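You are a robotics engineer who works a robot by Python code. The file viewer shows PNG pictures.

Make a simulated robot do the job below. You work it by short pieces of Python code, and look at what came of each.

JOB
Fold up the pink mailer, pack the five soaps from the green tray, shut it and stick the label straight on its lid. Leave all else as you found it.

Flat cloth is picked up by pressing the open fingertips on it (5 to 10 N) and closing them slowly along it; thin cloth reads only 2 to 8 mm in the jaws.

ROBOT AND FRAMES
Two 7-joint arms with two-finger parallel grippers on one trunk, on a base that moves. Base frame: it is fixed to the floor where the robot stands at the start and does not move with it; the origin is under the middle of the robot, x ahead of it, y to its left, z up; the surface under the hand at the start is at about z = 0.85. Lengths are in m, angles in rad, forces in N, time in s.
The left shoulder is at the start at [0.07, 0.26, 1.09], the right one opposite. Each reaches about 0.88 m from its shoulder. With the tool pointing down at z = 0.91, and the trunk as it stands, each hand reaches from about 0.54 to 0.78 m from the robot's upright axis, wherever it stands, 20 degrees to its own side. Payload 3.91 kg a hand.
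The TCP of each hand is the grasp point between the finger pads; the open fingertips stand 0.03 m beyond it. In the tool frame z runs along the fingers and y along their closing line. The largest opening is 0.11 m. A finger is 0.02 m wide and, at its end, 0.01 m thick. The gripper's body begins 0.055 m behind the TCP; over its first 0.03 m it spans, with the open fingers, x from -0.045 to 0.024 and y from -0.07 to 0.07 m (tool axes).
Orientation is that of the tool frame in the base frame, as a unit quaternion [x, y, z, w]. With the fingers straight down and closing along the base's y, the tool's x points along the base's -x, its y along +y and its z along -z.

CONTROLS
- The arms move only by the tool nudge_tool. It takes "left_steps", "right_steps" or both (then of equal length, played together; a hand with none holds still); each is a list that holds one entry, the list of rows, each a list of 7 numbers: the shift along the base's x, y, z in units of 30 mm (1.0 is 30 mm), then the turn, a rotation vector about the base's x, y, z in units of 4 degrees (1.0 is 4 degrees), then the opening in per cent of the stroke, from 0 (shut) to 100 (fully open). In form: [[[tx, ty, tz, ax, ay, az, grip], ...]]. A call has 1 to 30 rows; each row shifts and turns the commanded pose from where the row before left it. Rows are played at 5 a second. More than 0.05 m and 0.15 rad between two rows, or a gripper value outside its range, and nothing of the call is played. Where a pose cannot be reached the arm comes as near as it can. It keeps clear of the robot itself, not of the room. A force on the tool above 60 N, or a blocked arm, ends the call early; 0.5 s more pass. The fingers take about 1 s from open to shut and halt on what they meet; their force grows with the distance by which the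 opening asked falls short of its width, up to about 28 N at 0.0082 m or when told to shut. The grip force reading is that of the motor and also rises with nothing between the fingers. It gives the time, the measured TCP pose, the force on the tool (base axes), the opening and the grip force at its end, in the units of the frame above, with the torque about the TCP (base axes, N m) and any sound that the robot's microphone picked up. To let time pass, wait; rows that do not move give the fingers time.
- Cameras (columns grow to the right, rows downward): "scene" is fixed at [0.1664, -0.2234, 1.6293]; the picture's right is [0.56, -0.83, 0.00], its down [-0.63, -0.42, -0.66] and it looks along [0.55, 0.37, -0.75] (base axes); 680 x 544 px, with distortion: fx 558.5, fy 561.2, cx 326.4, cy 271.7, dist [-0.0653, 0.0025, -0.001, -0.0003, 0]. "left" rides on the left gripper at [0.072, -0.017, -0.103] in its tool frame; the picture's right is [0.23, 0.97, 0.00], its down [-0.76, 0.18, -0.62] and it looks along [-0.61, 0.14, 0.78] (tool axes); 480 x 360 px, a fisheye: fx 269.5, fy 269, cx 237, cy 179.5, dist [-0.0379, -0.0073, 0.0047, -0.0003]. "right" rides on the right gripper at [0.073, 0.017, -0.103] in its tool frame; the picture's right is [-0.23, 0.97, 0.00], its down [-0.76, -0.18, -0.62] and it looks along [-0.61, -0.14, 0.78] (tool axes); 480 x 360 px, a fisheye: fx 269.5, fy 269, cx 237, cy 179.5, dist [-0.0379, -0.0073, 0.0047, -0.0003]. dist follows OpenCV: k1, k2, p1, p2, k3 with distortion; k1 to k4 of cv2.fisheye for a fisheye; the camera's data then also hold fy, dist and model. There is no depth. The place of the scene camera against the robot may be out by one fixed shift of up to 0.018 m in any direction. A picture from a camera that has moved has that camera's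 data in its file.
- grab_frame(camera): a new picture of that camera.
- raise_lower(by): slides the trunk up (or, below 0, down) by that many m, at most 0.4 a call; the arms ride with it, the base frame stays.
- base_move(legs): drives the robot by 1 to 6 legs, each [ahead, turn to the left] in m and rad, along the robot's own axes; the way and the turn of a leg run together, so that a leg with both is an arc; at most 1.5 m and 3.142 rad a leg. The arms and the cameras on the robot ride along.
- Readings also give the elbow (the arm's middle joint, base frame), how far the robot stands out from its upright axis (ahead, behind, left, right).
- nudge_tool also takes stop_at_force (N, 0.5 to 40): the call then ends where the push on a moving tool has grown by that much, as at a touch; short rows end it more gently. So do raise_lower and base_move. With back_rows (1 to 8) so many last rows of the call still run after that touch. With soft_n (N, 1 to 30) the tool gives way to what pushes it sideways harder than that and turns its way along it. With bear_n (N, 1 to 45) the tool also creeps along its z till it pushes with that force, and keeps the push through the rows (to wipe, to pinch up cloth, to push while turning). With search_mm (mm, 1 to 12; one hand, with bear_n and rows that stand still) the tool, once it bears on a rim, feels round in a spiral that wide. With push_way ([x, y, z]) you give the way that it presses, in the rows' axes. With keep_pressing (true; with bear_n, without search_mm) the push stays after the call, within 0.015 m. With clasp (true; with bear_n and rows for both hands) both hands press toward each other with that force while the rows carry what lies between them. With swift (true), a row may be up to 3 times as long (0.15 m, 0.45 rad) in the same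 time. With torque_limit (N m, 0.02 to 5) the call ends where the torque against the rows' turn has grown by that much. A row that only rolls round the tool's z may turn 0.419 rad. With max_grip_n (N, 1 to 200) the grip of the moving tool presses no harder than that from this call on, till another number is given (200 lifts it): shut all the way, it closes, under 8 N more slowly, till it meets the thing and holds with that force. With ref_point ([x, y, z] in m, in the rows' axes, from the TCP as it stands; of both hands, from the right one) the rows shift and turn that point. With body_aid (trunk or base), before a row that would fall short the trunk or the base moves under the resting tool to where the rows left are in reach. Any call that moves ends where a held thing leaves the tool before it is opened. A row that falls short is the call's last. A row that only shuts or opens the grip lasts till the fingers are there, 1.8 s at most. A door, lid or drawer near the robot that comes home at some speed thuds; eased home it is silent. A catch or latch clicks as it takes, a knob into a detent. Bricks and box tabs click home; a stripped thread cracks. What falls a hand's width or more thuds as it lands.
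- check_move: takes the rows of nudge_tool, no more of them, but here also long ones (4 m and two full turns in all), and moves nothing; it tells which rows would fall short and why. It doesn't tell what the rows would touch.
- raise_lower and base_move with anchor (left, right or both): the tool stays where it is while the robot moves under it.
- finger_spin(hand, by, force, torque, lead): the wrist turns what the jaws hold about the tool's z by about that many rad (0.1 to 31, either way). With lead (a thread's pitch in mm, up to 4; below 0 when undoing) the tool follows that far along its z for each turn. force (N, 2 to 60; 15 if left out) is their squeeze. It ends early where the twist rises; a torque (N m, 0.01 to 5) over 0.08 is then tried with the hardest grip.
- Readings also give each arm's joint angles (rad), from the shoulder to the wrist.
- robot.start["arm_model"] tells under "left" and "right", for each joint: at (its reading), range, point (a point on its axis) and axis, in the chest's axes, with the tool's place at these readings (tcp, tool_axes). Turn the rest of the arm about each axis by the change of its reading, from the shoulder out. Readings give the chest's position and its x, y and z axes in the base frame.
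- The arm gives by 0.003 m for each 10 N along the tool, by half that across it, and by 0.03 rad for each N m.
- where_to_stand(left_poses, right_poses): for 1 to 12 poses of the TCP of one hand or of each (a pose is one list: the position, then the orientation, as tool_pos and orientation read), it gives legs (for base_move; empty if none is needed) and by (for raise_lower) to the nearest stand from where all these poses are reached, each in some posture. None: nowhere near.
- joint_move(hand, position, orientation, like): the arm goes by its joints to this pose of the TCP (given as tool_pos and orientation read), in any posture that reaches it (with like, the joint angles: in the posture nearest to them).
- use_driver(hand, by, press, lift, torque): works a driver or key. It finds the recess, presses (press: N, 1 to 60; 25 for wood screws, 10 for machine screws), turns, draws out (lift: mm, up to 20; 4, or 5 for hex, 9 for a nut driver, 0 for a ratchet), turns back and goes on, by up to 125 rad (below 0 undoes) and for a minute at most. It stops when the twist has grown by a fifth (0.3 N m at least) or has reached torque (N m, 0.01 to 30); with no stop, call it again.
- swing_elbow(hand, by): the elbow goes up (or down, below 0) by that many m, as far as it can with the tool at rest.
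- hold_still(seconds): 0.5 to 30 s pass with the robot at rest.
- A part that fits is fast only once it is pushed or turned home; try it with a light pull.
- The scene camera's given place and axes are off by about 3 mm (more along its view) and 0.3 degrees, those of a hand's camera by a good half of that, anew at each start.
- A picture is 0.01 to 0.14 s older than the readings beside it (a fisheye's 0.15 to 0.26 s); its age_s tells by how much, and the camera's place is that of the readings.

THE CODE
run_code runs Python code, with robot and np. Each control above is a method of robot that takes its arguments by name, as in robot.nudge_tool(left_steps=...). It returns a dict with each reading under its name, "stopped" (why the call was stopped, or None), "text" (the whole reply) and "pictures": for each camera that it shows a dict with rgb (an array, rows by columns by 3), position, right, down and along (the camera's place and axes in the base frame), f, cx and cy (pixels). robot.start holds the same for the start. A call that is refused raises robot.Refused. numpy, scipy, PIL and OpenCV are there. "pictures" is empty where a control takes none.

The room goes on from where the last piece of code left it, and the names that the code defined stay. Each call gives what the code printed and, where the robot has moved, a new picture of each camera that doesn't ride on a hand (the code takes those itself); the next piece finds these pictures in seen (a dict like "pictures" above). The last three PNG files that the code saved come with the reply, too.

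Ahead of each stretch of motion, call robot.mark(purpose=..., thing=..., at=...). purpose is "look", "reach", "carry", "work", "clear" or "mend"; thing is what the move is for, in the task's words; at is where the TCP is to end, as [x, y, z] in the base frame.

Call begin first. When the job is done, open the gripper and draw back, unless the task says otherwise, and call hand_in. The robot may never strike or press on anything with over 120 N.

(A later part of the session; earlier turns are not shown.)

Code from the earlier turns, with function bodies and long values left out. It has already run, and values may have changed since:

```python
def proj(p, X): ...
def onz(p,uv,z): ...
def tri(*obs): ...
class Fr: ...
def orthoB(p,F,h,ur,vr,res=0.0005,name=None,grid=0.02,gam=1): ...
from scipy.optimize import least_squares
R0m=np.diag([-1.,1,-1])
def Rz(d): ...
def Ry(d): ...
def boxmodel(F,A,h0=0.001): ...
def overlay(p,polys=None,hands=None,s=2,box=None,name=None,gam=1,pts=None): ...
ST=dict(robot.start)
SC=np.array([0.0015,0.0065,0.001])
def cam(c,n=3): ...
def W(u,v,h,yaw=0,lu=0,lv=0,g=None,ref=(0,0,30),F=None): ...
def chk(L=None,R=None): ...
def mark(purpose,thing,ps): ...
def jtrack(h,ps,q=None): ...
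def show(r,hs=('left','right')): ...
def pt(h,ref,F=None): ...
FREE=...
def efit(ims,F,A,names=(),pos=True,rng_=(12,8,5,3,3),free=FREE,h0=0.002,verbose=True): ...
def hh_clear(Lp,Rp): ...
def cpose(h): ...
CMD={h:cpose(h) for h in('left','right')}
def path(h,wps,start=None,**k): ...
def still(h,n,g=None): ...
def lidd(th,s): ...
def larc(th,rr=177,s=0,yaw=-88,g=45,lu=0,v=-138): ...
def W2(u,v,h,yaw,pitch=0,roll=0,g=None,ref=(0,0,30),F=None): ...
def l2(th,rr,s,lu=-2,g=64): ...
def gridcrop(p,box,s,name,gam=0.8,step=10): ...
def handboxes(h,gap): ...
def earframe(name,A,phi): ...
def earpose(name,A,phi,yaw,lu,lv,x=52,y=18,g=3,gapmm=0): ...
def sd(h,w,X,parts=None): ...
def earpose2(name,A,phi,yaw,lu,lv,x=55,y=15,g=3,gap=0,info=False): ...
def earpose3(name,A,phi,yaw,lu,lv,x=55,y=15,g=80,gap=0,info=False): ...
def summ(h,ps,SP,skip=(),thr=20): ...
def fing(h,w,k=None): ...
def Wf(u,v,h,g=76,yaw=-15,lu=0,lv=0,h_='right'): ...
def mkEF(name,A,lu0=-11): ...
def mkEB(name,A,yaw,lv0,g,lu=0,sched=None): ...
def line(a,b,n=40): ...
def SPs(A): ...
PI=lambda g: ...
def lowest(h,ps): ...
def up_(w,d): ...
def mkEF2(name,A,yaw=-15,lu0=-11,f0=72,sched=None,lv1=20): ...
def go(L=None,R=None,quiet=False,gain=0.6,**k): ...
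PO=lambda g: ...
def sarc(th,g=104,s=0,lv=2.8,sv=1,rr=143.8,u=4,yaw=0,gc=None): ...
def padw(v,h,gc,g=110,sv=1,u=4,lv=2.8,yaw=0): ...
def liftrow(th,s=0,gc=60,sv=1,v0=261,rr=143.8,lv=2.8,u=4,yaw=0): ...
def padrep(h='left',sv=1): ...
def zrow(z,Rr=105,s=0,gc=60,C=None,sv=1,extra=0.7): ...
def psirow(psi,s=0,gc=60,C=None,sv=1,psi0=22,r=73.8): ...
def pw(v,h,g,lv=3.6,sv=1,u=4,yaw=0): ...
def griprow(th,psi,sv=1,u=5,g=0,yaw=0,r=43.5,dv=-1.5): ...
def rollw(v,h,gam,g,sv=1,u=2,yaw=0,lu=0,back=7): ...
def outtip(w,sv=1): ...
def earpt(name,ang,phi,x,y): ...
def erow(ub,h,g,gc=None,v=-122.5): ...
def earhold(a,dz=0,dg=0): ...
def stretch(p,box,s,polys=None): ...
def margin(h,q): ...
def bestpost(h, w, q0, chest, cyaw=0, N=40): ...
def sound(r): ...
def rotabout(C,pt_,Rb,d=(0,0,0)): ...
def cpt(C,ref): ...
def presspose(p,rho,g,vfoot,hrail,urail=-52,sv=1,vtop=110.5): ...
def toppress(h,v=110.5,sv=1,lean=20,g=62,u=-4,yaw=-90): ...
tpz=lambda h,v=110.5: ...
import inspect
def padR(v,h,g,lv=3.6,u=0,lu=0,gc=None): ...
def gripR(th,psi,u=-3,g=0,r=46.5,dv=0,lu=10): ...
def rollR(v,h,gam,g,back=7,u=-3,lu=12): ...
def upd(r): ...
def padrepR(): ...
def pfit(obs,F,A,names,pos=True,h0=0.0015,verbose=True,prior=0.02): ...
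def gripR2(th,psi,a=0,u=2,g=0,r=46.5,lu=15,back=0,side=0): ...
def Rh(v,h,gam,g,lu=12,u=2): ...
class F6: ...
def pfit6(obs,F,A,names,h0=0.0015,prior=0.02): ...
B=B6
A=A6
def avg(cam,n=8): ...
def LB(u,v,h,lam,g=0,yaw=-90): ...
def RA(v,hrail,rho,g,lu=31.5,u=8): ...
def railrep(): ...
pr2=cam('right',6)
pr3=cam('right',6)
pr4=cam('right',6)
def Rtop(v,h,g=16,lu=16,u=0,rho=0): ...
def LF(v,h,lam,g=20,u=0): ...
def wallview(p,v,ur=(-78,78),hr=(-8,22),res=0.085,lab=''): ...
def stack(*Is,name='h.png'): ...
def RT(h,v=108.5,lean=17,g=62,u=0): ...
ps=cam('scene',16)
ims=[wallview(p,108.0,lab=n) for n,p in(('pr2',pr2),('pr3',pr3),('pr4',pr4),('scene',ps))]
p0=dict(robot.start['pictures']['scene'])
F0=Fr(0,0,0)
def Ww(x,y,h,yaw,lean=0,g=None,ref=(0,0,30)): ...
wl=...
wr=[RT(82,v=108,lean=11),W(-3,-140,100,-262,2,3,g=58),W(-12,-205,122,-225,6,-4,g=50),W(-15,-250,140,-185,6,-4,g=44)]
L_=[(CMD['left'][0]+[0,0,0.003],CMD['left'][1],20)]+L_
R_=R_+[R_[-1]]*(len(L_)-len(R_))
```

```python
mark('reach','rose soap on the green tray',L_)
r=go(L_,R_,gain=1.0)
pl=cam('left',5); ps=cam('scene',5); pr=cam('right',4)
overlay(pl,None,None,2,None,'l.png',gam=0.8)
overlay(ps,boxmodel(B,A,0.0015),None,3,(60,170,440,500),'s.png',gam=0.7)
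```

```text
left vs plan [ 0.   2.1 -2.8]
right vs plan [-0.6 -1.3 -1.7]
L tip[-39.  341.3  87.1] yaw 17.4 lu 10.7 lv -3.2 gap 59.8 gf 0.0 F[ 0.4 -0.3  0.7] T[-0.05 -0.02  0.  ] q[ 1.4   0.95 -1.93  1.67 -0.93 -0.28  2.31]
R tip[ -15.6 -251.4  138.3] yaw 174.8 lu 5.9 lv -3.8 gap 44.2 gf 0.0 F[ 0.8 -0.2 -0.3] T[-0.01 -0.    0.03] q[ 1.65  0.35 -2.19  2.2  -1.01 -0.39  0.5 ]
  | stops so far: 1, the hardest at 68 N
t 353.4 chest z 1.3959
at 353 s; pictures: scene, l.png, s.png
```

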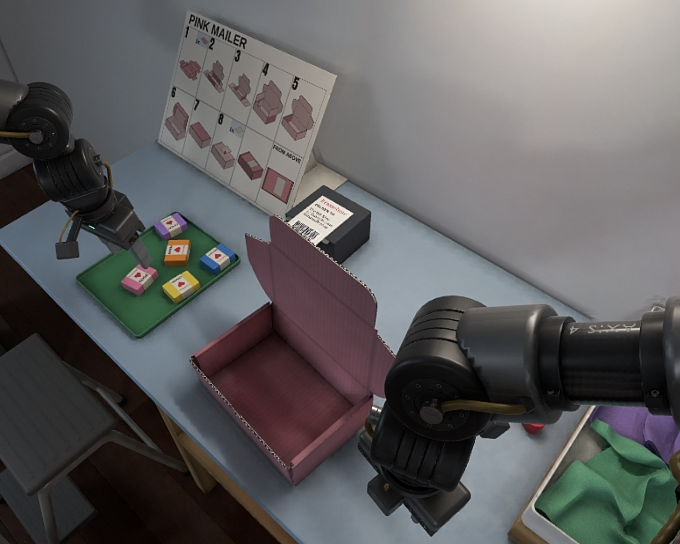

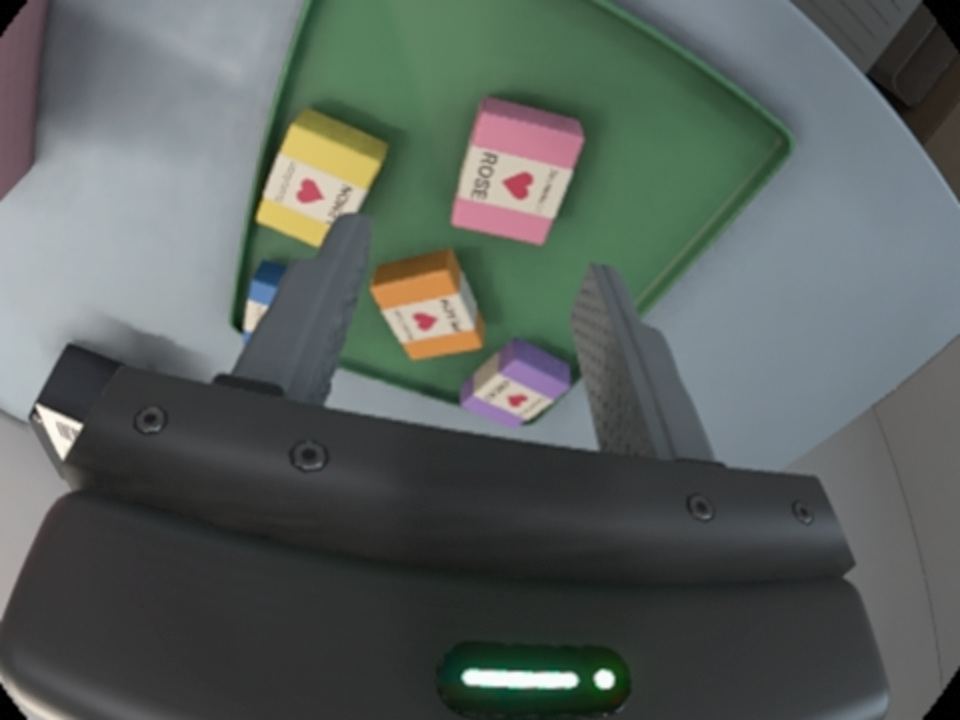

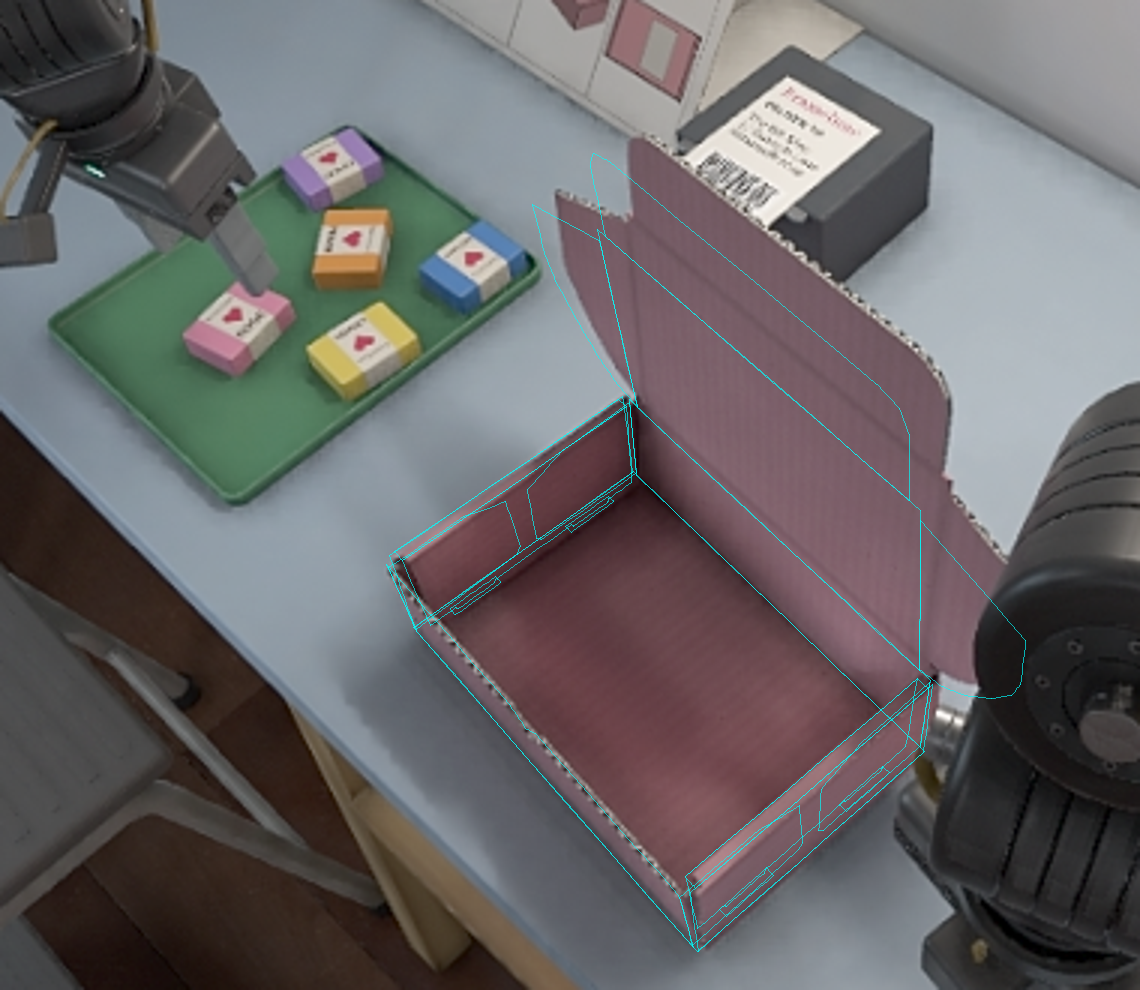

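```python
pl=cam('left',8); ps=cam('scene',8)
gridcrop(pl,(105,35,305,220),6,'l.png',gam=0.8)
gridcrop(ps,(112,202,248,312),9,'s.png',gam=0.8)
```

```text
at 353 s; pictures: l.png, s.png
```

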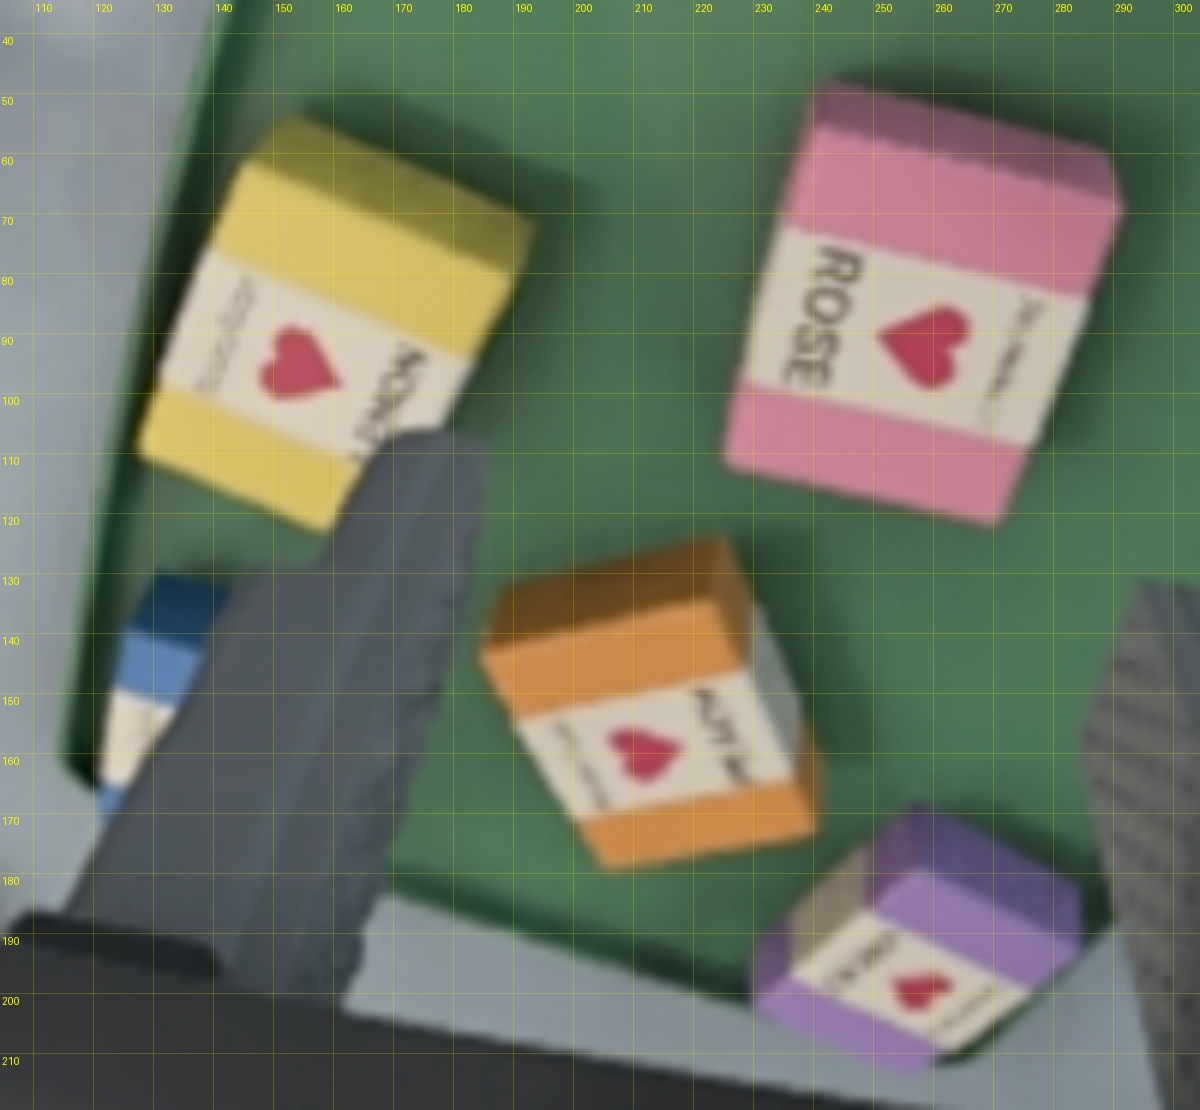

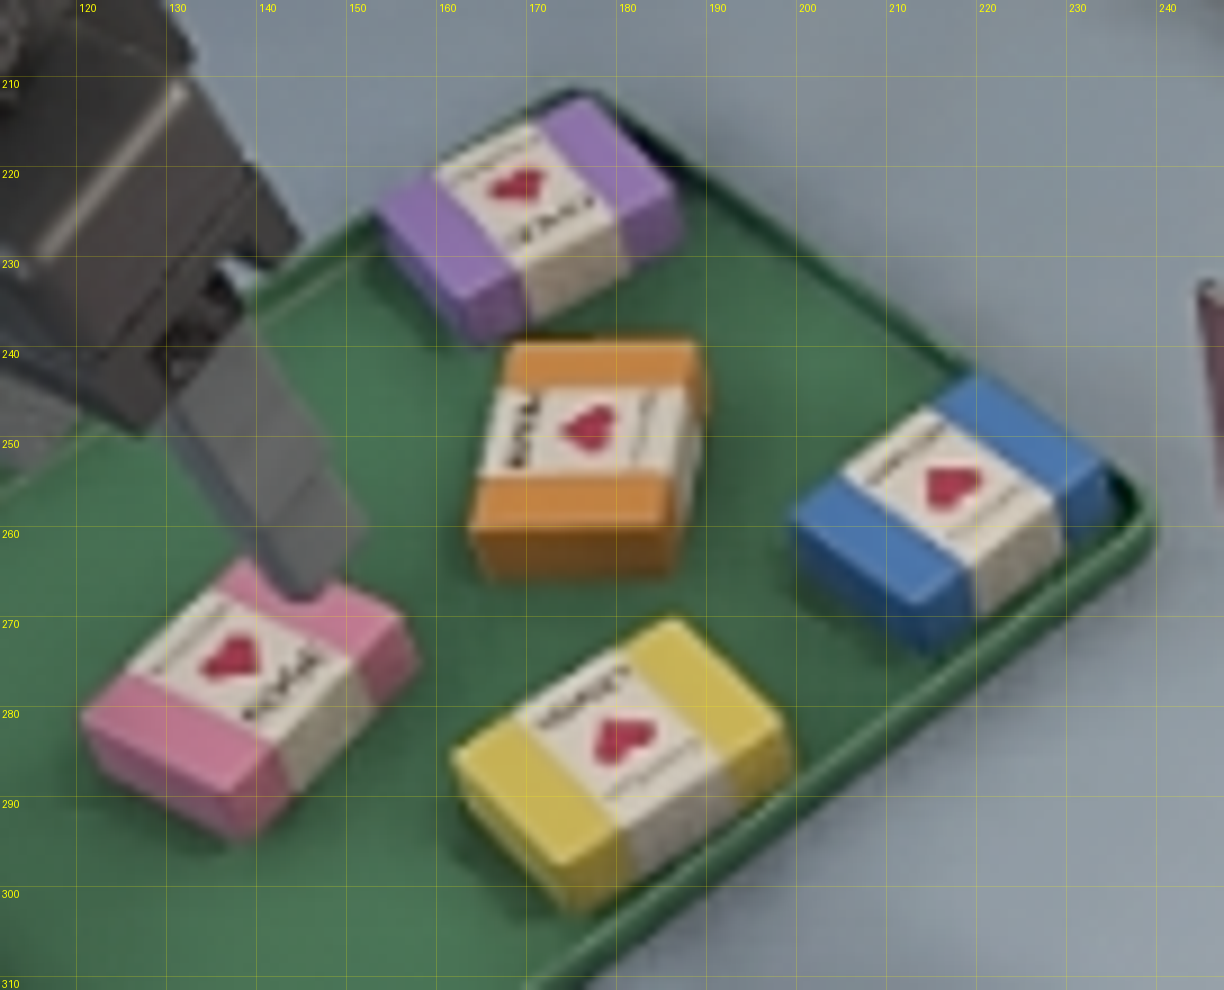

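```python
S={'rose':[.519,.424,4],'lemon':[.547,.348,-12],'orange':[.604,.411,35],'blue':[.633,.339,-5],'purple':[.65,.47,-10]}
OL={'rose':{(-1,-1,1):(240,55),(-1,1,1):(292,68.5),(1,1,1):(271,122.5),(1,-1,1):(224.5,111.5),(-1,-1,0):(242,47),(-1,1,0):(289.5,59.5)},
'lemon':{(-1,-1,1):(145,61),(-1,1,1):(190,80.5),(1,1,1):(159,123.5),(1,-1,1):(127,110),(-1,-1,0):(153,53),(-1,1,0):(194,72)},
'orange':{(-1,-1,1):(184,143.5),(-1,1,1):(223,134),(1,1,1):(241,173.5),(1,-1,1):(206,180),(-1,-1,0):(188,132),(-1,1,0):(225,123.5),(1,1,0):(242,163)},
'purple':{(-1,-1,1):(257,179),(-1,1,1):(285,194.5),(1,1,1):(256,213.5),(1,-1,1):(229.5,202),(-1,-1,0):(257.5,168),(-1,1,0):(284,182)},
'blue':{(-1,-1,1):(125,139),(1,-1,1):(120.5,171),(-1,-1,0):(131,129)}}
OS={'rose':{(-1,1,1):(120.3,281),(-1,-1,1):(137,289.5),(1,-1,1):(156.5,270),(-1,-1,0):(138.5,295),(1,-1,0):(158,275.5),(-1,1,0):(122.5,286.5)},
'lemon':{(-1,1,1):(161.3,285.5),(-1,-1,1):(174,298),(1,-1,1):(198.5,281.5),(1,1,1):(186.5,269.8),(-1,-1,0):(175.5,303.5),(1,-1,0):(200,287)},
'orange':{(-1,1,1):(163.5,260),(-1,-1,1):(185.5,260),(1,-1,1):(189,239.5),(1,1,1):(168,239.5),(-1,1,0):(165.5,266),(-1,-1,0):(186.5,266)},
'blue':{(-1,1,1):(199.3,258.5),(-1,-1,1):(213.5,268.7),(1,-1,1):(234.5,252.8),(1,1,1):(220.5,242.5),(-1,-1,0):(214.5,274.5)},
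'purple':{(-1,1,1):(153,224.5),(-1,-1,1):(163.5,234.5),(1,-1,1):(186.3,222.3),(1,1,1):(176,212),(-1,-1,0):(165,240),(1,-1,0):(187.5,228)}}
SN=list(S)
def scorner(s,k,d): return np.array([s[0],s[1],0.85])+Rz(s[2])@np.array([k[0]*d[0]/2,k[1]*d[1]/2,d[3]+k[2]*d[2]])/1000
def res(x):
    d=x[15:19]; q=dict(ps); q['position']=ps['position']+x[19:22]/1000; out=[]
    for i,n in enumerate(SN):
        s=[x[3*i]/1000,x[3*i+1]/1000,x[3*i+2]]
        for k,uv in OL[n].items(): out+=list(proj(pl,scorner(s,k,d))-uv)
        for k,uv in OS[n].items(): out+=list(proj(q,scorner(s,k,d))-uv)
    return np.r_[out,x[19:22]*0.4,(d[3]-3)*0.5]
x0=np.r_[np.concatenate([[S[n][0]*1000,S[n][1]*1000,S[n][2]] for n in SN]),53,39,19,3,0,0,0]
s_=least_squares(res,x0,loss='soft_l1'); x=s_.x; SD=x[15:19]
for i,n in enumerate(SN): S[n]=[x[3*i]/1000,x[3*i+1]/1000,x[3*i+2]]; print(n,np.round(S[n],4))
print(SD.round(1),x[19:].round(1),np.abs(s_.fun).mean().round(2))
psT=dict(ps); psT['position']=ps['position']+x[19:22]/1000
for a,b in(((76.7,277.3),(395,70)),((238.3,257.5),(116,162.5)),((175.5,211.5),(262,211.5))):
    print(tri([(psT,np.array(a,float)),(pl,np.array(b,float))]) if tri.__code__.co_argcount==1 else tri(psT,np.array(a,float),pl,np.array(b,float)))
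```

```text
rose [0.5216 0.4292 3.6737]
lemon [  0.55     0.3519 -13.7638]
orange [ 0.6068  0.4156 34.7997]
blue [ 0.6373  0.3415 -7.3399]
purple [  0.6515   0.4762 -16.9183]
[53.1 39.1 16.2  4.4] [-0.  -1.1 -0.5] 0.42
Traceback (most recent call last):
  File "code205", line 28, in <module>
    print(tri([(psT,np.array(a,float)),(pl,np.array(b,float))]) if tri.__code__.co_argcount==1 else tri(psT,np.array(a,float),pl,np.array(b,float)))
                                                                                                    ~~~^^^^^^^^^^^^^^^^^^^^^^^^^^^^^^^^^^^^^^^^^^^^
  File "code2", line 38, in tri
    for p,uv in obs:
        ^^^^
ValueError: too many values to unpack (expected 2)
at 353 s; pictures: none, as the robot has not moved
```

```python
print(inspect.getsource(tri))
for a,b in(((76.7,277.3),(395,70)),((238.3,257.5),(116,162.5)),((175.5,211.5),(262,211.5))):
    print(tri([(psT,np.array(a,float)),(pl,np.array(b,float))]))
# rim line points
for p,uvs in((pl,[(141,35),(133,62),(126,95),(120,128),(116,158),(190,187),(220,198),(330,143),(360,110)]),(psT,[(172,308.5),(190,295),(210,280),(230,265),(200,227),(212,236),(140,233.5),(115,253)])):
    print([onz(p,np.array(uv,float),0.862)[:2].round(4).tolist() for uv in uvs])
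def spoly(n,top=1): return np.array([scorner(S[n],(a,b,top),SD) for a,b in((-1,-1),(-1,1),(1,1),(1,-1))])
for n in SN: print(n,spoly(n)[:,:2].round(3).tolist())
P={n:spoly(n) for n in SN}
orthoB(pl,F0,0.012,(0.44,0.72),(0.28,0.55),0.0003,'o.png',grid=0.01,gam=0.8)
```

```text
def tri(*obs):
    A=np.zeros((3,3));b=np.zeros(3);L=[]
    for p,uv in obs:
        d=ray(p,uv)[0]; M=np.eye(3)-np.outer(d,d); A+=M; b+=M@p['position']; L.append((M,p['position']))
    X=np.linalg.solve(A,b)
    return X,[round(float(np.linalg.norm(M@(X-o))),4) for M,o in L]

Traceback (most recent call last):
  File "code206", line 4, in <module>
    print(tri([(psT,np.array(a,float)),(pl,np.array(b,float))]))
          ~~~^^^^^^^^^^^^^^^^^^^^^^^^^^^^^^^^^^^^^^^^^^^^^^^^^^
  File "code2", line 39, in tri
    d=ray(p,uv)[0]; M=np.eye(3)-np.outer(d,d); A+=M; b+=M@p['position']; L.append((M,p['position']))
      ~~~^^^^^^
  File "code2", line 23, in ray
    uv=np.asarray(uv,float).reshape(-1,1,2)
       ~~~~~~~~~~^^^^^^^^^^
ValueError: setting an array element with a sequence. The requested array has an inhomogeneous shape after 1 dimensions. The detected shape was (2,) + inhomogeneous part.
at 353 s; pictures: none, as the robot has not moved
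```

```python
for a,b in(((76.7,277.3),(395,70)),((238.3,257.5),(116,162.5)),((175.5,211.5),(262,211.5))):
    print(tri((psT,a),(pl,b)))
for p,uvs in((pl,[(141,35),(133,62),(126,95),(120,128),(116,158),(190,187),(220,198),(330,143),(360,110)]),(psT,[(172,308.5),(190,295),(210,280),(230,265),(200,227),(212,236),(140,233.5),(115,253)])):
    print([onz(p,np.array(uv,float),0.862)[:2].round(4).tolist() for uv in uvs])
def spoly(n,top=1): return np.array([scorner(S[n],(a,b,top),SD) for a,b in((-1,-1),(-1,1),(1,1),(1,-1))])
for n in SN: print(n,spoly(n)[:,:2].round(3).tolist())
orthoB(pl,F0,0.012,(0.44,0.72),(0.28,0.55),0.0003,'o.png',grid=0.01,gam=0.8)
```

```text
(array([0.46110156, 0.53770287, 0.85211837]), [0.0005, 0.0005])
(array([0.65954257, 0.3102259 , 0.86231284]), [0.0016, 0.0016])
(array([0.68574782, 0.49632974, 0.86343614]), [0.0009, 0.0009])
[[0.5018, 0.33], [0.5273, 0.326], [0.5621, 0.3217], [0.6035, 0.3162], [0.6498, 0.3103], [0.6697, 0.4008], [0.6775, 0.4389], [0.555, 0.5169], [0.5092, 0.5234]]
[[0.5049, 0.3308], [0.5446, 0.3253], [0.5905, 0.319], [0.6385, 0.3125], [0.682, 0.4268], [0.6765, 0.3905], [0.6029, 0.513], [0.5394, 0.5145]]
rose [[0.496, 0.408], [0.494, 0.447], [0.547, 0.45], [0.549, 0.411]]
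lemon [[0.52, 0.339], [0.529, 0.377], [0.58, 0.365], [0.571, 0.327]]
orange [[0.596, 0.384], [0.574, 0.416], [0.617, 0.447], [0.64, 0.415]]
blue [[0.609, 0.325], [0.613, 0.364], [0.666, 0.357], [0.661, 0.319]]
purple [[0.62, 0.465], [0.632, 0.503], [0.683, 0.487], [0.671, 0.45]]
at 353 s; pictures: o.png
```

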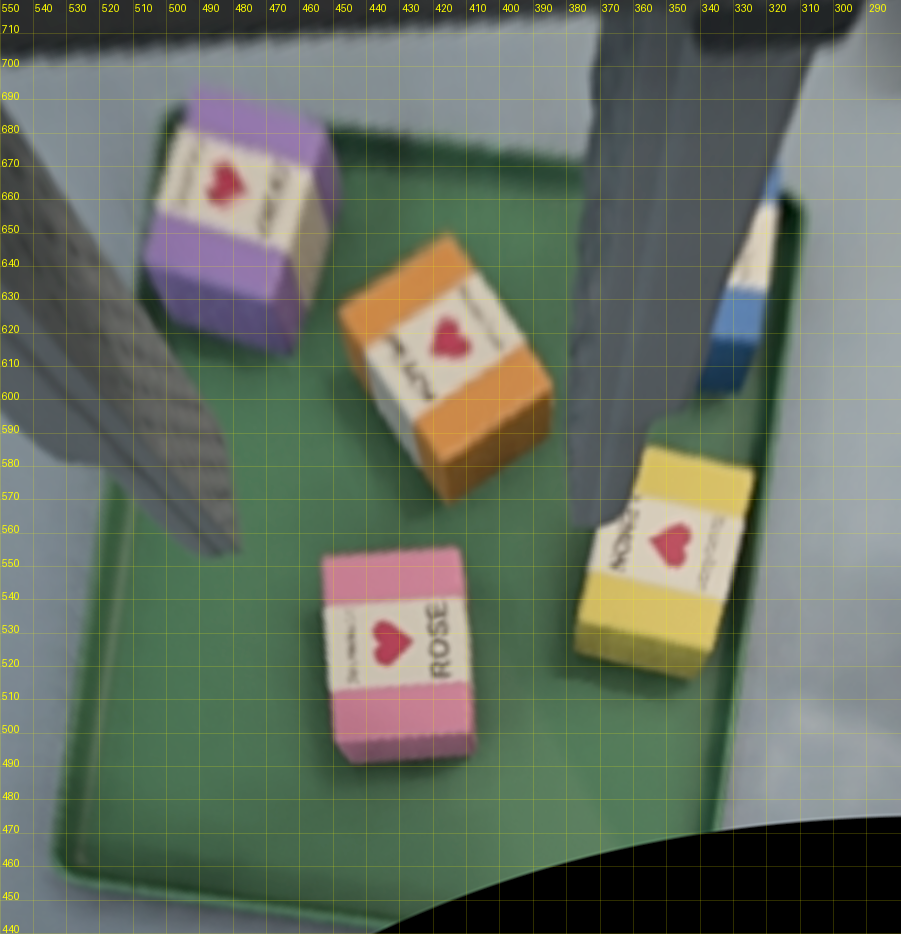

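```python
A.update(b=85.5,lid=2.5)
B8,A8=efit([ps],B,A,['b','lid'],True,free={k:FREE[k] for k in('tuck','dL','f')}); print((B.l(B8.o)*1000).round(1))
LEAN=5
def pick(n,h,g): s=S[n]; return Ww(s[0],s[1],h,s[2],LEAN,g)
SPOT={'rose':(30,-60),'orange':(30,0),'lemon':(30,60),'blue':(-30,-32),'purple':(-30,32)}
def put(n,h,g): u,v=SPOT[n]; return W(u,v,h,0,LEAN,0,g=g)
ch=np.array(ST['chest position']); q=np.array(ST['left_joint angles']); last=(*CMD['left'],60)
for n in SPOT:
    for nm,w in(('pick',pick(n,12,52)),('put',put(n,11,48))):
        q,e=jtrack('left',path('left',[w],start=last),q); last=w
        print(n,nm,q,e,round(margin('left',q).min(),2),round(bestpost('left',w,q,ch,N=8)[0],2),summ('left',[w],SPs(A),thr=14,skip=('soap','tray','base')))
```

```text
fit [-6.65 -0.26  0.13 80.11  9.31] n [52] rms 0.22 -> [0.4691 0.0758 0.85  ] -13.46
[-6.4 -1.8  0. ]
rose pick [ 1.27  0.81 -1.97  1.35 -0.85 -0.13  2.18] 0.0001 0.6 0.6 {}
rose put [ 1.21 -0.02 -1.9   1.25 -1.1  -0.31  2.6 ] 0.0001 0.37 0.36 {'lid': (9.2, 'motor', 0), 'aR': (10.5, 'fin', 0), 'iR': (10.5, 'fin', 0)}
orange pick [ 1.23  0.55 -1.86  0.85 -0.98  0.    2.54] 0.0002 0.46 0.47 {}
orange put [ 1.23  0.12 -1.91  1.33 -1.07 -0.31  2.54] 0.0002 0.4 0.41 {'lid': (9.2, 'motor', 0)}
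lemon pick [ 1.3   0.65 -2.01  1.32 -0.86 -0.11  2.02] 0.0002 0.56 0.59 {}
lemon put [ 1.25  0.25 -1.93  1.38 -1.03 -0.29  2.45] 0.0001 0.44 0.5 {'lid': (9.2, 'motor', 0), 'aL': (10.5, 'fin', 0), 'iL': (10.5, 'fin', 0)}
blue pick [ 1.28  0.39 -2.03  0.77 -0.89  0.16  1.96] 0.0001 0.54 0.54 {}
blue put [ 1.19  0.12 -1.9   1.54 -1.14 -0.45  2.74] 0.0001 0.26 0.27 {}
purple pick [ 1.18  0.34 -2.57  0.22 -0.51  0.82  1.9 ] 0.0005 -0.0 0.0 {}
purple put [ 1.09 -0.32 -1.74  0.03 -1.43 -0.02  1.74] 0.1001 -0.0 -9 {}
at 353 s; pictures: none, as the robot has not moved
```

```python
def grab(n,h,via=(),gopen=52):
    L_=path('left',list(via)+[pick(n,h+22,gopen),pick(n,h,gopen)],v=0.03); L_+=[(L_[-1][0],L_[-1][1],33)]*2
    assert 'every row' in chk(L=L_)['text']
    mark('reach',n+' soap',L_); r=go(L=L_,gain=0.8,quiet=True); show(r,['left']); return r
r=grab('rose',10)
pl=cam('left',2); overlay(pl,{'s':spoly('rose')},None,2,None,'l.png',gam=0.8)
```

```text
check 7 rows: every row is in reach
left vs plan [-0.9 -1.7 -0.1]
L tip[-39.4 352.4   9.9] yaw 17.5 lu 4.7 lv -1.7 gap 38.9 gf 17.0 F[-0.3  1.2  0.9] T[-0.01 -0.01 -0.02] q[ 1.27  0.82 -1.97  1.36 -0.86 -0.14  2.2 ]
  | left_mean force: [-0.23, 0.18, 0.47]
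  | right_mean force: [-0.11, 0.06, -0.06]
  | stops so far: 1, the hardest at 68 N
t 355.9 chest z 1.3916
at 356 s; pictures: scene, l.png
```

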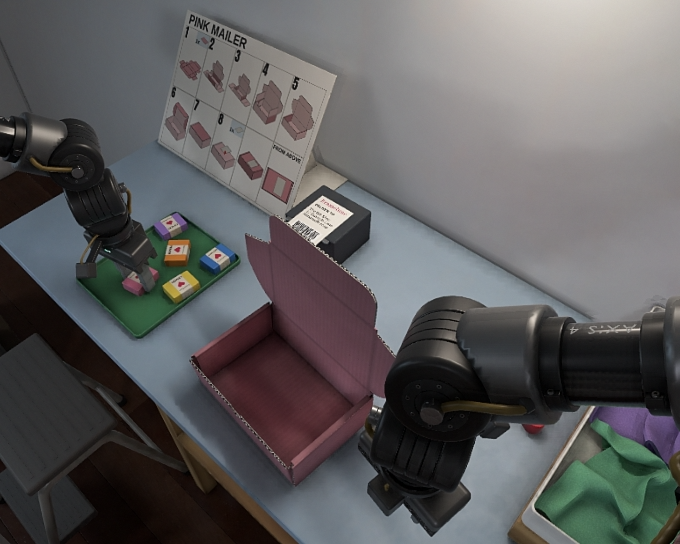

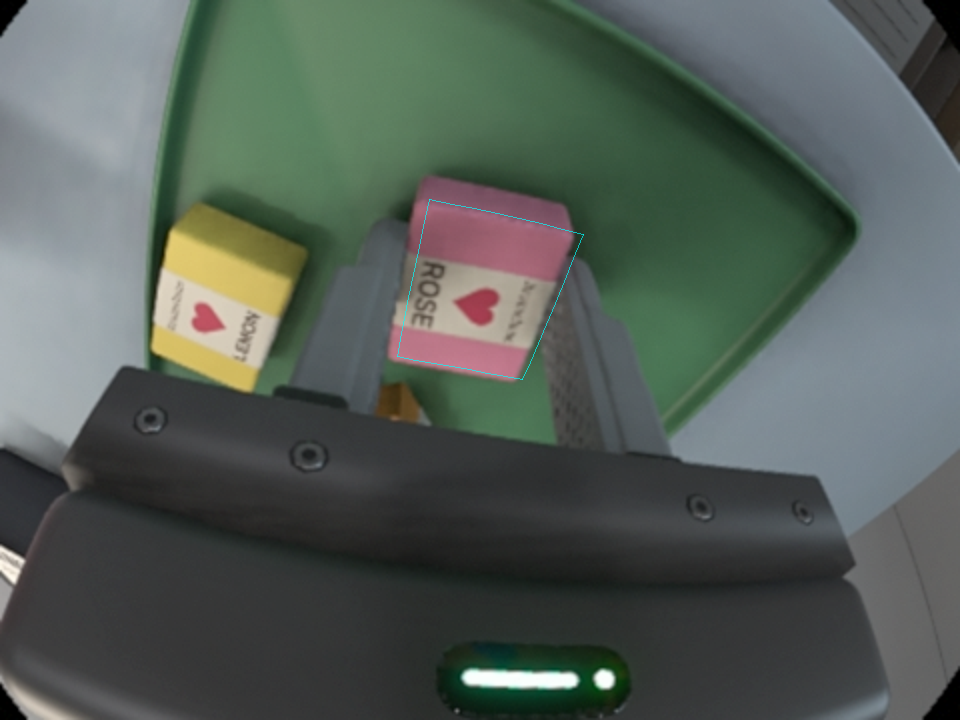

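```python
def carrypath(n,hend):
    u,v=SPOT[n]; s=S[n]; C=CMD['left']; h0=cpt(C,(0,0,30))[2]
    far=s[0]>0.58
    wps=[(C[0]+[0,0,0.022],C[1],33),Ww(s[0]-(0.045 if far else 0.012),s[1]-0.05,80,s[2]*0.7-13.8*0.3,LEAN,33),W(-2,175,104,s[2]*0.25+3,LEAN,0,g=33),W(min(u,8),max(v+45,20) if v<50 else 92,100,0,LEAN,0,g=33),W(u-3,v+(4 if v<50 else 0),62,0,LEAN,0,g=33),put(n,hend,33)]
    return path('left',wps,v=0.042,w=0.14)
L_=carrypath('rose',24)
print(len(L_),summ('left',L_[2:],SPs(A),thr=20,skip=('soap','tray','base')),jtrack('left',L_),hh_clear(L_,still('right',len(L_))))
assert 'every row' in chk(L=L_)['text']
mark('carry','rose soap into the pink mailer',[put('rose',9,33)])
r=go(L=L_,gain=1.0,quiet=True); show(r,['left'])
pl=cam('left',10); overlay(pl,boxmodel(B,A,0.0015),None,2,None,'l.png',gam=0.7)
stack(wallview(pl,108,lab='left foot'),wallview(pl,-108.5,lab='right foot'))
```

```text
15 {'lid': (9.5, 'motor', 12), 'tuck': (19.6, 'motor', 10), 'aR': (18.0, 'fin', 12), 'iR': (18.0, 'fin', 12)} (array([ 1.27, -0.02, -1.93,  1.31, -1.11, -0.28,  2.66]), np.float64(0.0)) (np.float64(92.0), 'body2', 'body')
check 15 rows: every row is in reach
left vs plan [1.8 0.7 0.2]
L tip[ 31.9 -59.3  24.2] yaw -0.1 lu 5.2 lv 0.1 gap 38.9 gf 16.9 F[ 0.3 -0.3 -1.2] T[0.01 0.01 0.  ] q[ 1.26 -0.01 -1.92  1.31 -1.11 -0.29  2.65]
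  | stops so far: 1, the hardest at 68 N
t 360.2 chest z 1.392
at 360 s; pictures: scene, l.png, h.png
```

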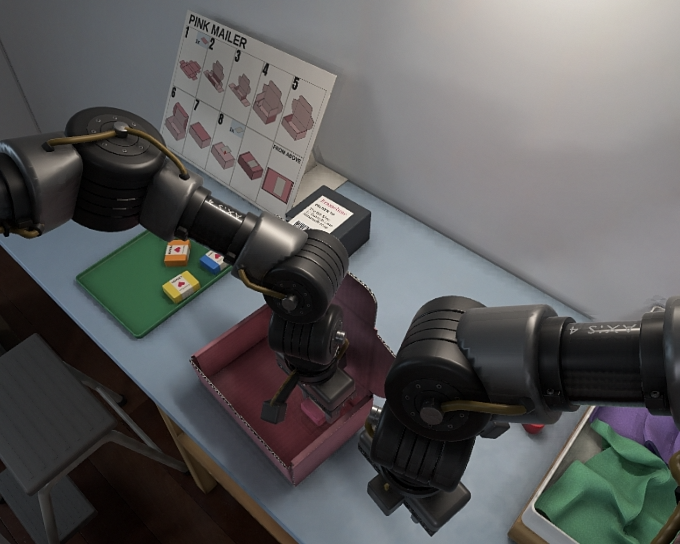

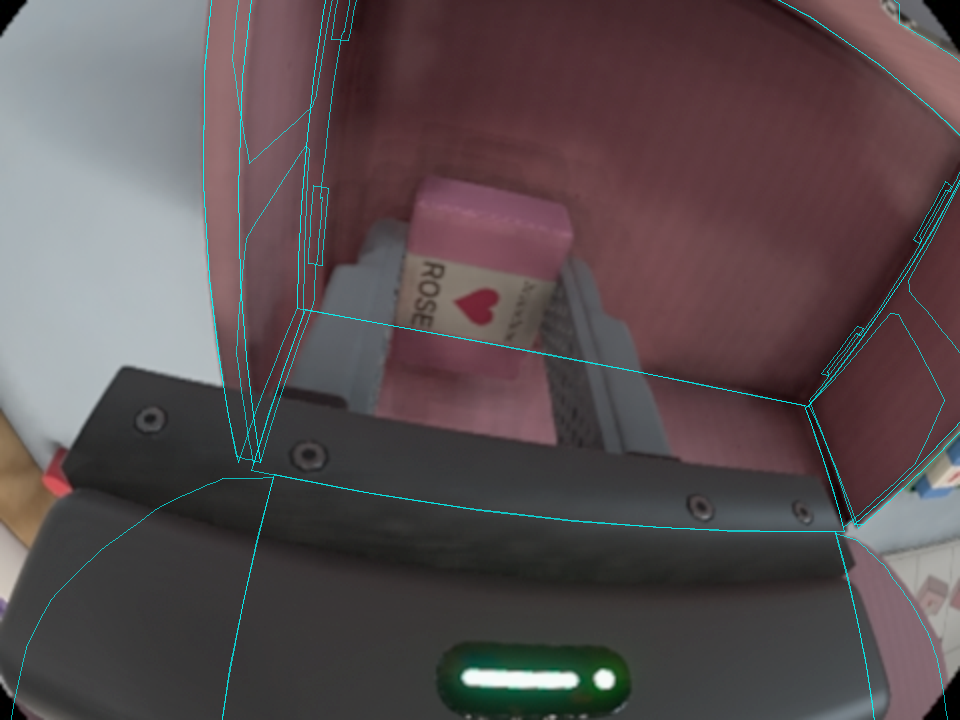

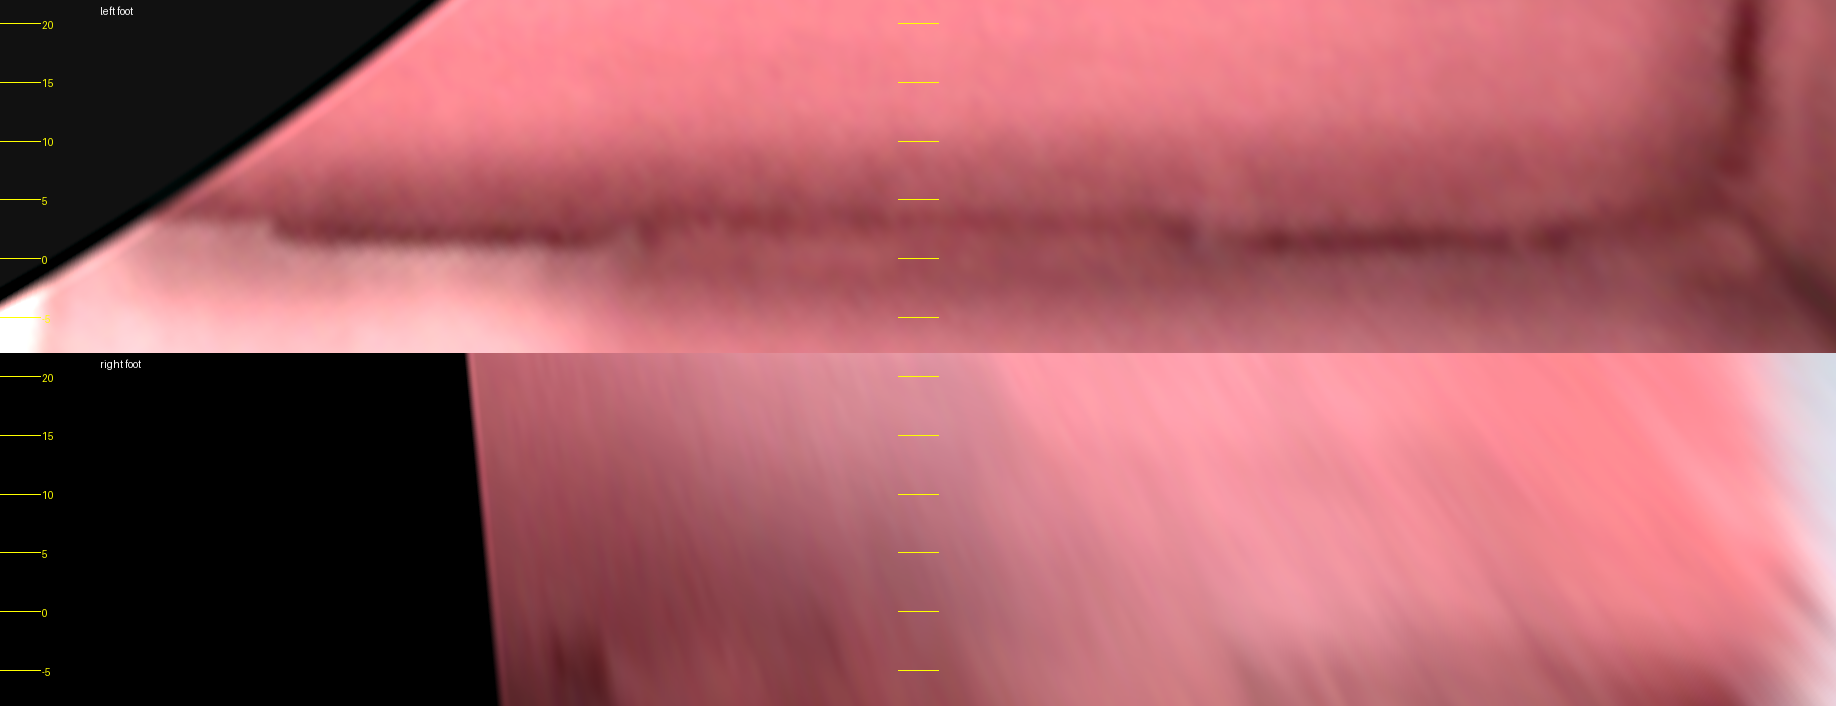

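```python
def setdown(n,h,nxt=None,hover=36,gopen=52):
    u,v=SPOT[n]
    L1=path('left',[put(n,h,33)],v=0.012,ease=True)+[put(n,h,47)]
    assert 'every row' in chk(L=L1)['text']
    r=go(L=L1[:-1],gain=0,quiet=True); print('F at floor',(np.array(ST['left_wrist_force'])@B.R).round(1),pt('left',(0,0,30)).round(1))
    L_=[L1[-1]]
    if nxt:
        s=S[nxt]; far=s[0]>0.58
        wps=[put(n,34,47),W(min(u,12),v+(10 if v<50 else 4),80,0,LEAN,0,g=49),W(0,max(v+70,95) if v<50 else 125,96,2,LEAN,0,g=gopen),Ww(s[0]-(0.05 if far else 0.015),s[1]-0.06,84,s[2]*0.7-13.8*0.3,LEAN,gopen),pick(nxt,hover,gopen)]
        if v>=50: wps[2]=W(0,135,96,2,LEAN,0,g=gopen)
        L_+=path('left',wps,start=L_[0],v=0.044,w=0.14)
        print(len(L_),summ('left',L_[2:],SPs(A),thr=18,skip=('soap','tray','base')))
        assert 'every row' in chk(L=L_)['text']
        mark('reach',nxt+' soap',[pick(nxt,12,52)])
        r=go(L=L_,gain=1.0,quiet=True); show(r,['left'])
    return r
r=setdown('rose',8.3,'orange')
pl=cam('left',3); overlay(pl,{n:spoly(n) for n in SN[1:]},None,2,None,'l.png',gam=0.8)
```

```text
check 5 rows: every row is in reach
left vs plan [-0.9  0.6  0.5]
F at floor [ 0.4 -0.2 -0.1] [ 29.1 -59.4   8.8]
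15 {'lid': (17.3, 'motor', 0), 'aR': (17.5, 'tip', 0), 'iR': (17.5, 'tip', 0)}
check 15 rows: every row is in reach
left vs plan [-1.6  0.7  0.3]
L tip[ 45.9 361.3  36.3] yaw 48.5 lu 3.1 lv -3.2 gap 51.1 gf 0.1 F[0.6 0.2 0.4] T[0.05 0.01 0.  ] q[ 1.29  0.6  -1.87  0.95 -1.01 -0.    2.59]
  | stops so far: 1, the hardest at 68 N
t 365.1 chest z 1.3951
at 365 s; pictures: scene, l.png
```

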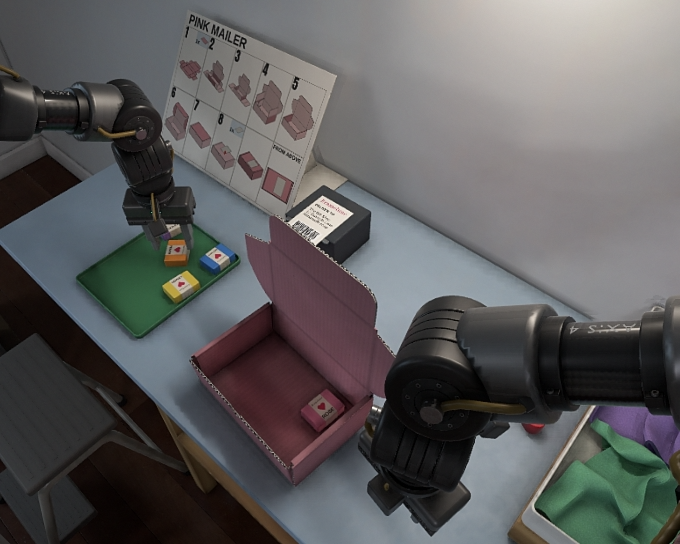

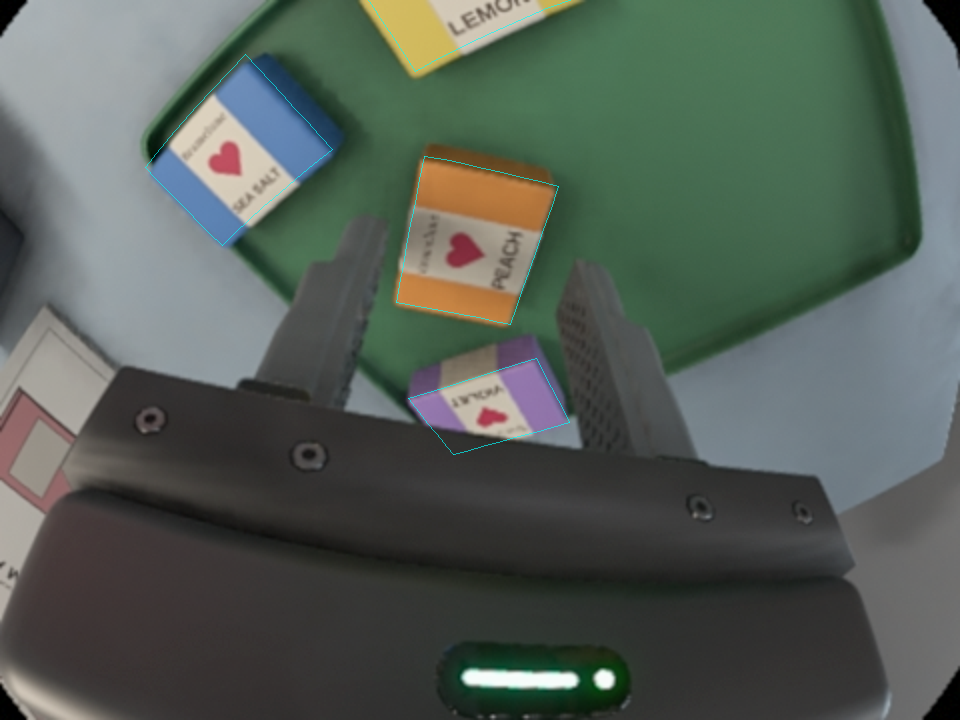

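```python
def grab(n,h,gopen=52):
    L_=path('left',[pick(n,h,gopen)],v=0.014); L_+=[(L_[-1][0],L_[-1][1],33)]*2
    assert 'every row' in chk(L=L_)['text']
    mark('reach',n+' soap',L_); r=go(L=L_,gain=0.8,quiet=True); show(r,['left'])
    assert 37<ST['left_finger_gap']*1000<41
    return pt('left',(0,0,30))[2]
def carry(n,hend=20):
    L_=carrypath(n,hend)
    print(len(L_),summ('left',L_[2:],SPs(A),thr=16,skip=('soap','tray','base')))
    assert 'every row' in chk(L=L_)['text']
    mark('carry',n+' soap into the pink mailer',[put(n,9,33)])
    r=go(L=L_,gain=1.0,quiet=True); show(r,['left']); assert not r.get('stopped') and 37<ST['left_finger_gap']*1000<41
hg=grab('orange',10); carry('orange'); r=setdown('orange',hg-2,'lemon',hover=32,gopen=48)
pl=cam('left',4); overlay(pl,{n:spoly(n) for n in('lemon','blue','purple')},None,2,None,'l.png',gam=0.8)
```

```text
check 6 rows: every row is in reach
left vs plan [ 1.2 -0.9 -2.6]
L tip[ 48.9 360.3   7.4] yaw 47.8 lu 3.6 lv -4.4 gap 39.0 gf 17.3 F[-0.1 -0.3 -0.1] T[-0.02 -0.01  0.  ] q[ 1.24  0.55 -1.88  0.87 -0.96 -0.01  2.56]
  | left_mean force: [-0.33, 0.28, 0.0]
  | right_mean force: [-0.04, -0.23, -0.26]
  | stops so far: 1, the hardest at 68 N
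t 367.3 chest z 1.3951
14 {'lid': (9.2, 'motor', 11)}
check 14 rows: every row is in reach
left vs plan [-0.2 -1.1  1. ]
L tip[29.6 -1.  21. ] yaw 0.3 lu 4.7 lv -0.1 gap 39.0 gf 17.3 F[ 0.5  0.3 -0.9] T[-0.02 -0.03  0.03] q[ 1.27  0.12 -1.93  1.38 -1.08 -0.29  2.59]
  | stops so far: 1, the hardest at 68 N
t 370.6 chest z 1.3927
check 5 rows: every row is in reach
left vs plan [0.8 0.1 0.2]
F at floor [-0.7  1.2  4.5] [30.6  0.2  7. ]
12 {'lid': (15.4, 'motor', 0)}
check 12 rows: every row is in reach
left vs plan [ 0.1  0.5 -0.4]
L tip[  7.6 286.1  31.6] yaw -0.4 lu 5.3 lv 0.1 gap 47.9 gf 0.2 F[0.3 0.5 0.6] T[-0.02  0.03  0.01] q[ 1.33  0.69 -1.96  1.39 -0.92 -0.13  2.03]
  | stops so far: 1, the hardest at 68 N
t 375.3 chest z 1.3909
at 375 s; pictures: scene, l.png
```

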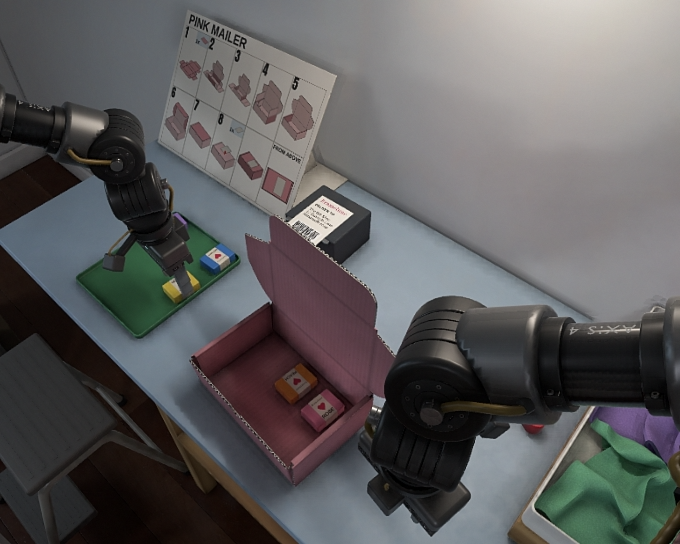

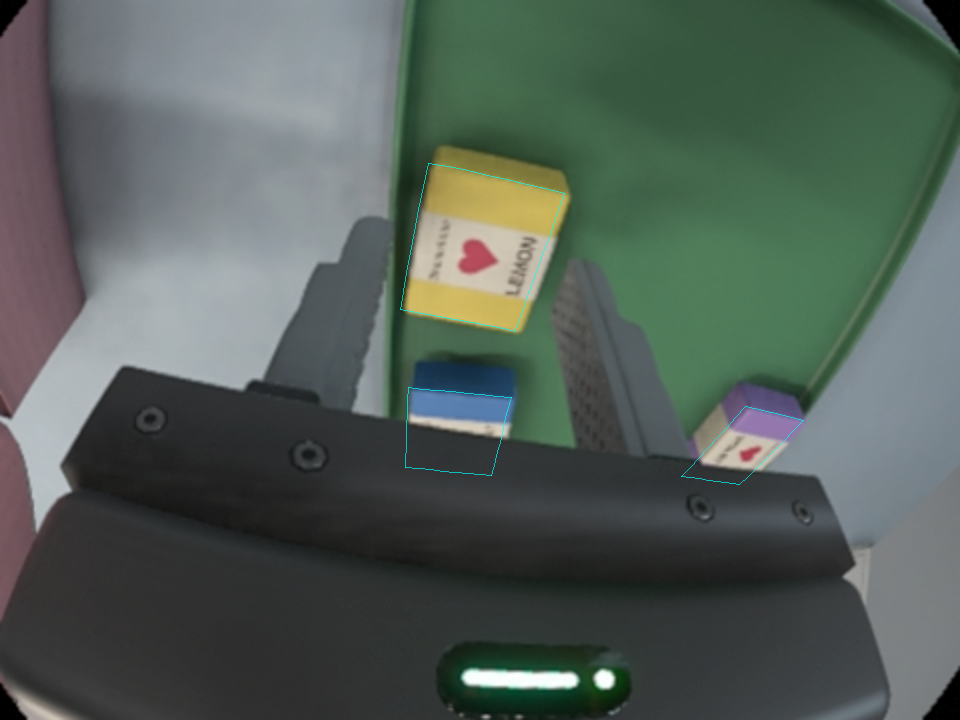

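```python
def grab2(n,h=15.0,gopen=48):
    L_=path('left',[pick(n,h+2,gopen)],v=0.012)
    assert 'every row' in chk(L=L_)['text']
    mark('reach',n+' soap',L_); r=go(L=L_,gain=1.0,quiet=True); print('F',np.round(ST['left_wrist_force'],1),pt('left',(0,0,30)).round(1))
    r=go(L=[pick(n,h,gopen),pick(n,h,33),pick(n,h,33)],gain=0.8,quiet=True); show(r,['left'])
    assert 37<ST['left_finger_gap']*1000<41
    return pt('left',(0,0,30))[2]
S['lemon'][1]+=0.001
hg=grab2('lemon')
pl=cam('left',2); overlay(pl,None,None,2,None,'l.png',gam=0.8)
```

```text
check 4 rows: every row is in reach
left vs plan [0.7 0.8 0.4]
F [-0.5  0.6  0.3] [  7.7 287.4  17.4]
left vs plan [0.4 1.  0.8]
L tip[  7.7 287.5  15.8] yaw -0.4 lu 5.3 lv 0.1 gap 39.2 gf 16.7 F[-0.5 -0.   0.1] T[0.01 0.01 0.04] q[ 1.3   0.68 -1.96  1.34 -0.89 -0.13  2.  ]
  | left_mean force: [0.04, 0.09, 0.05]
  | right_mean force: [-0.16, 0.02, 0.11]
  | stops so far: 1, the hardest at 68 N
t 377.8 chest z 1.3909
at 378 s; pictures: scene, l.png
```

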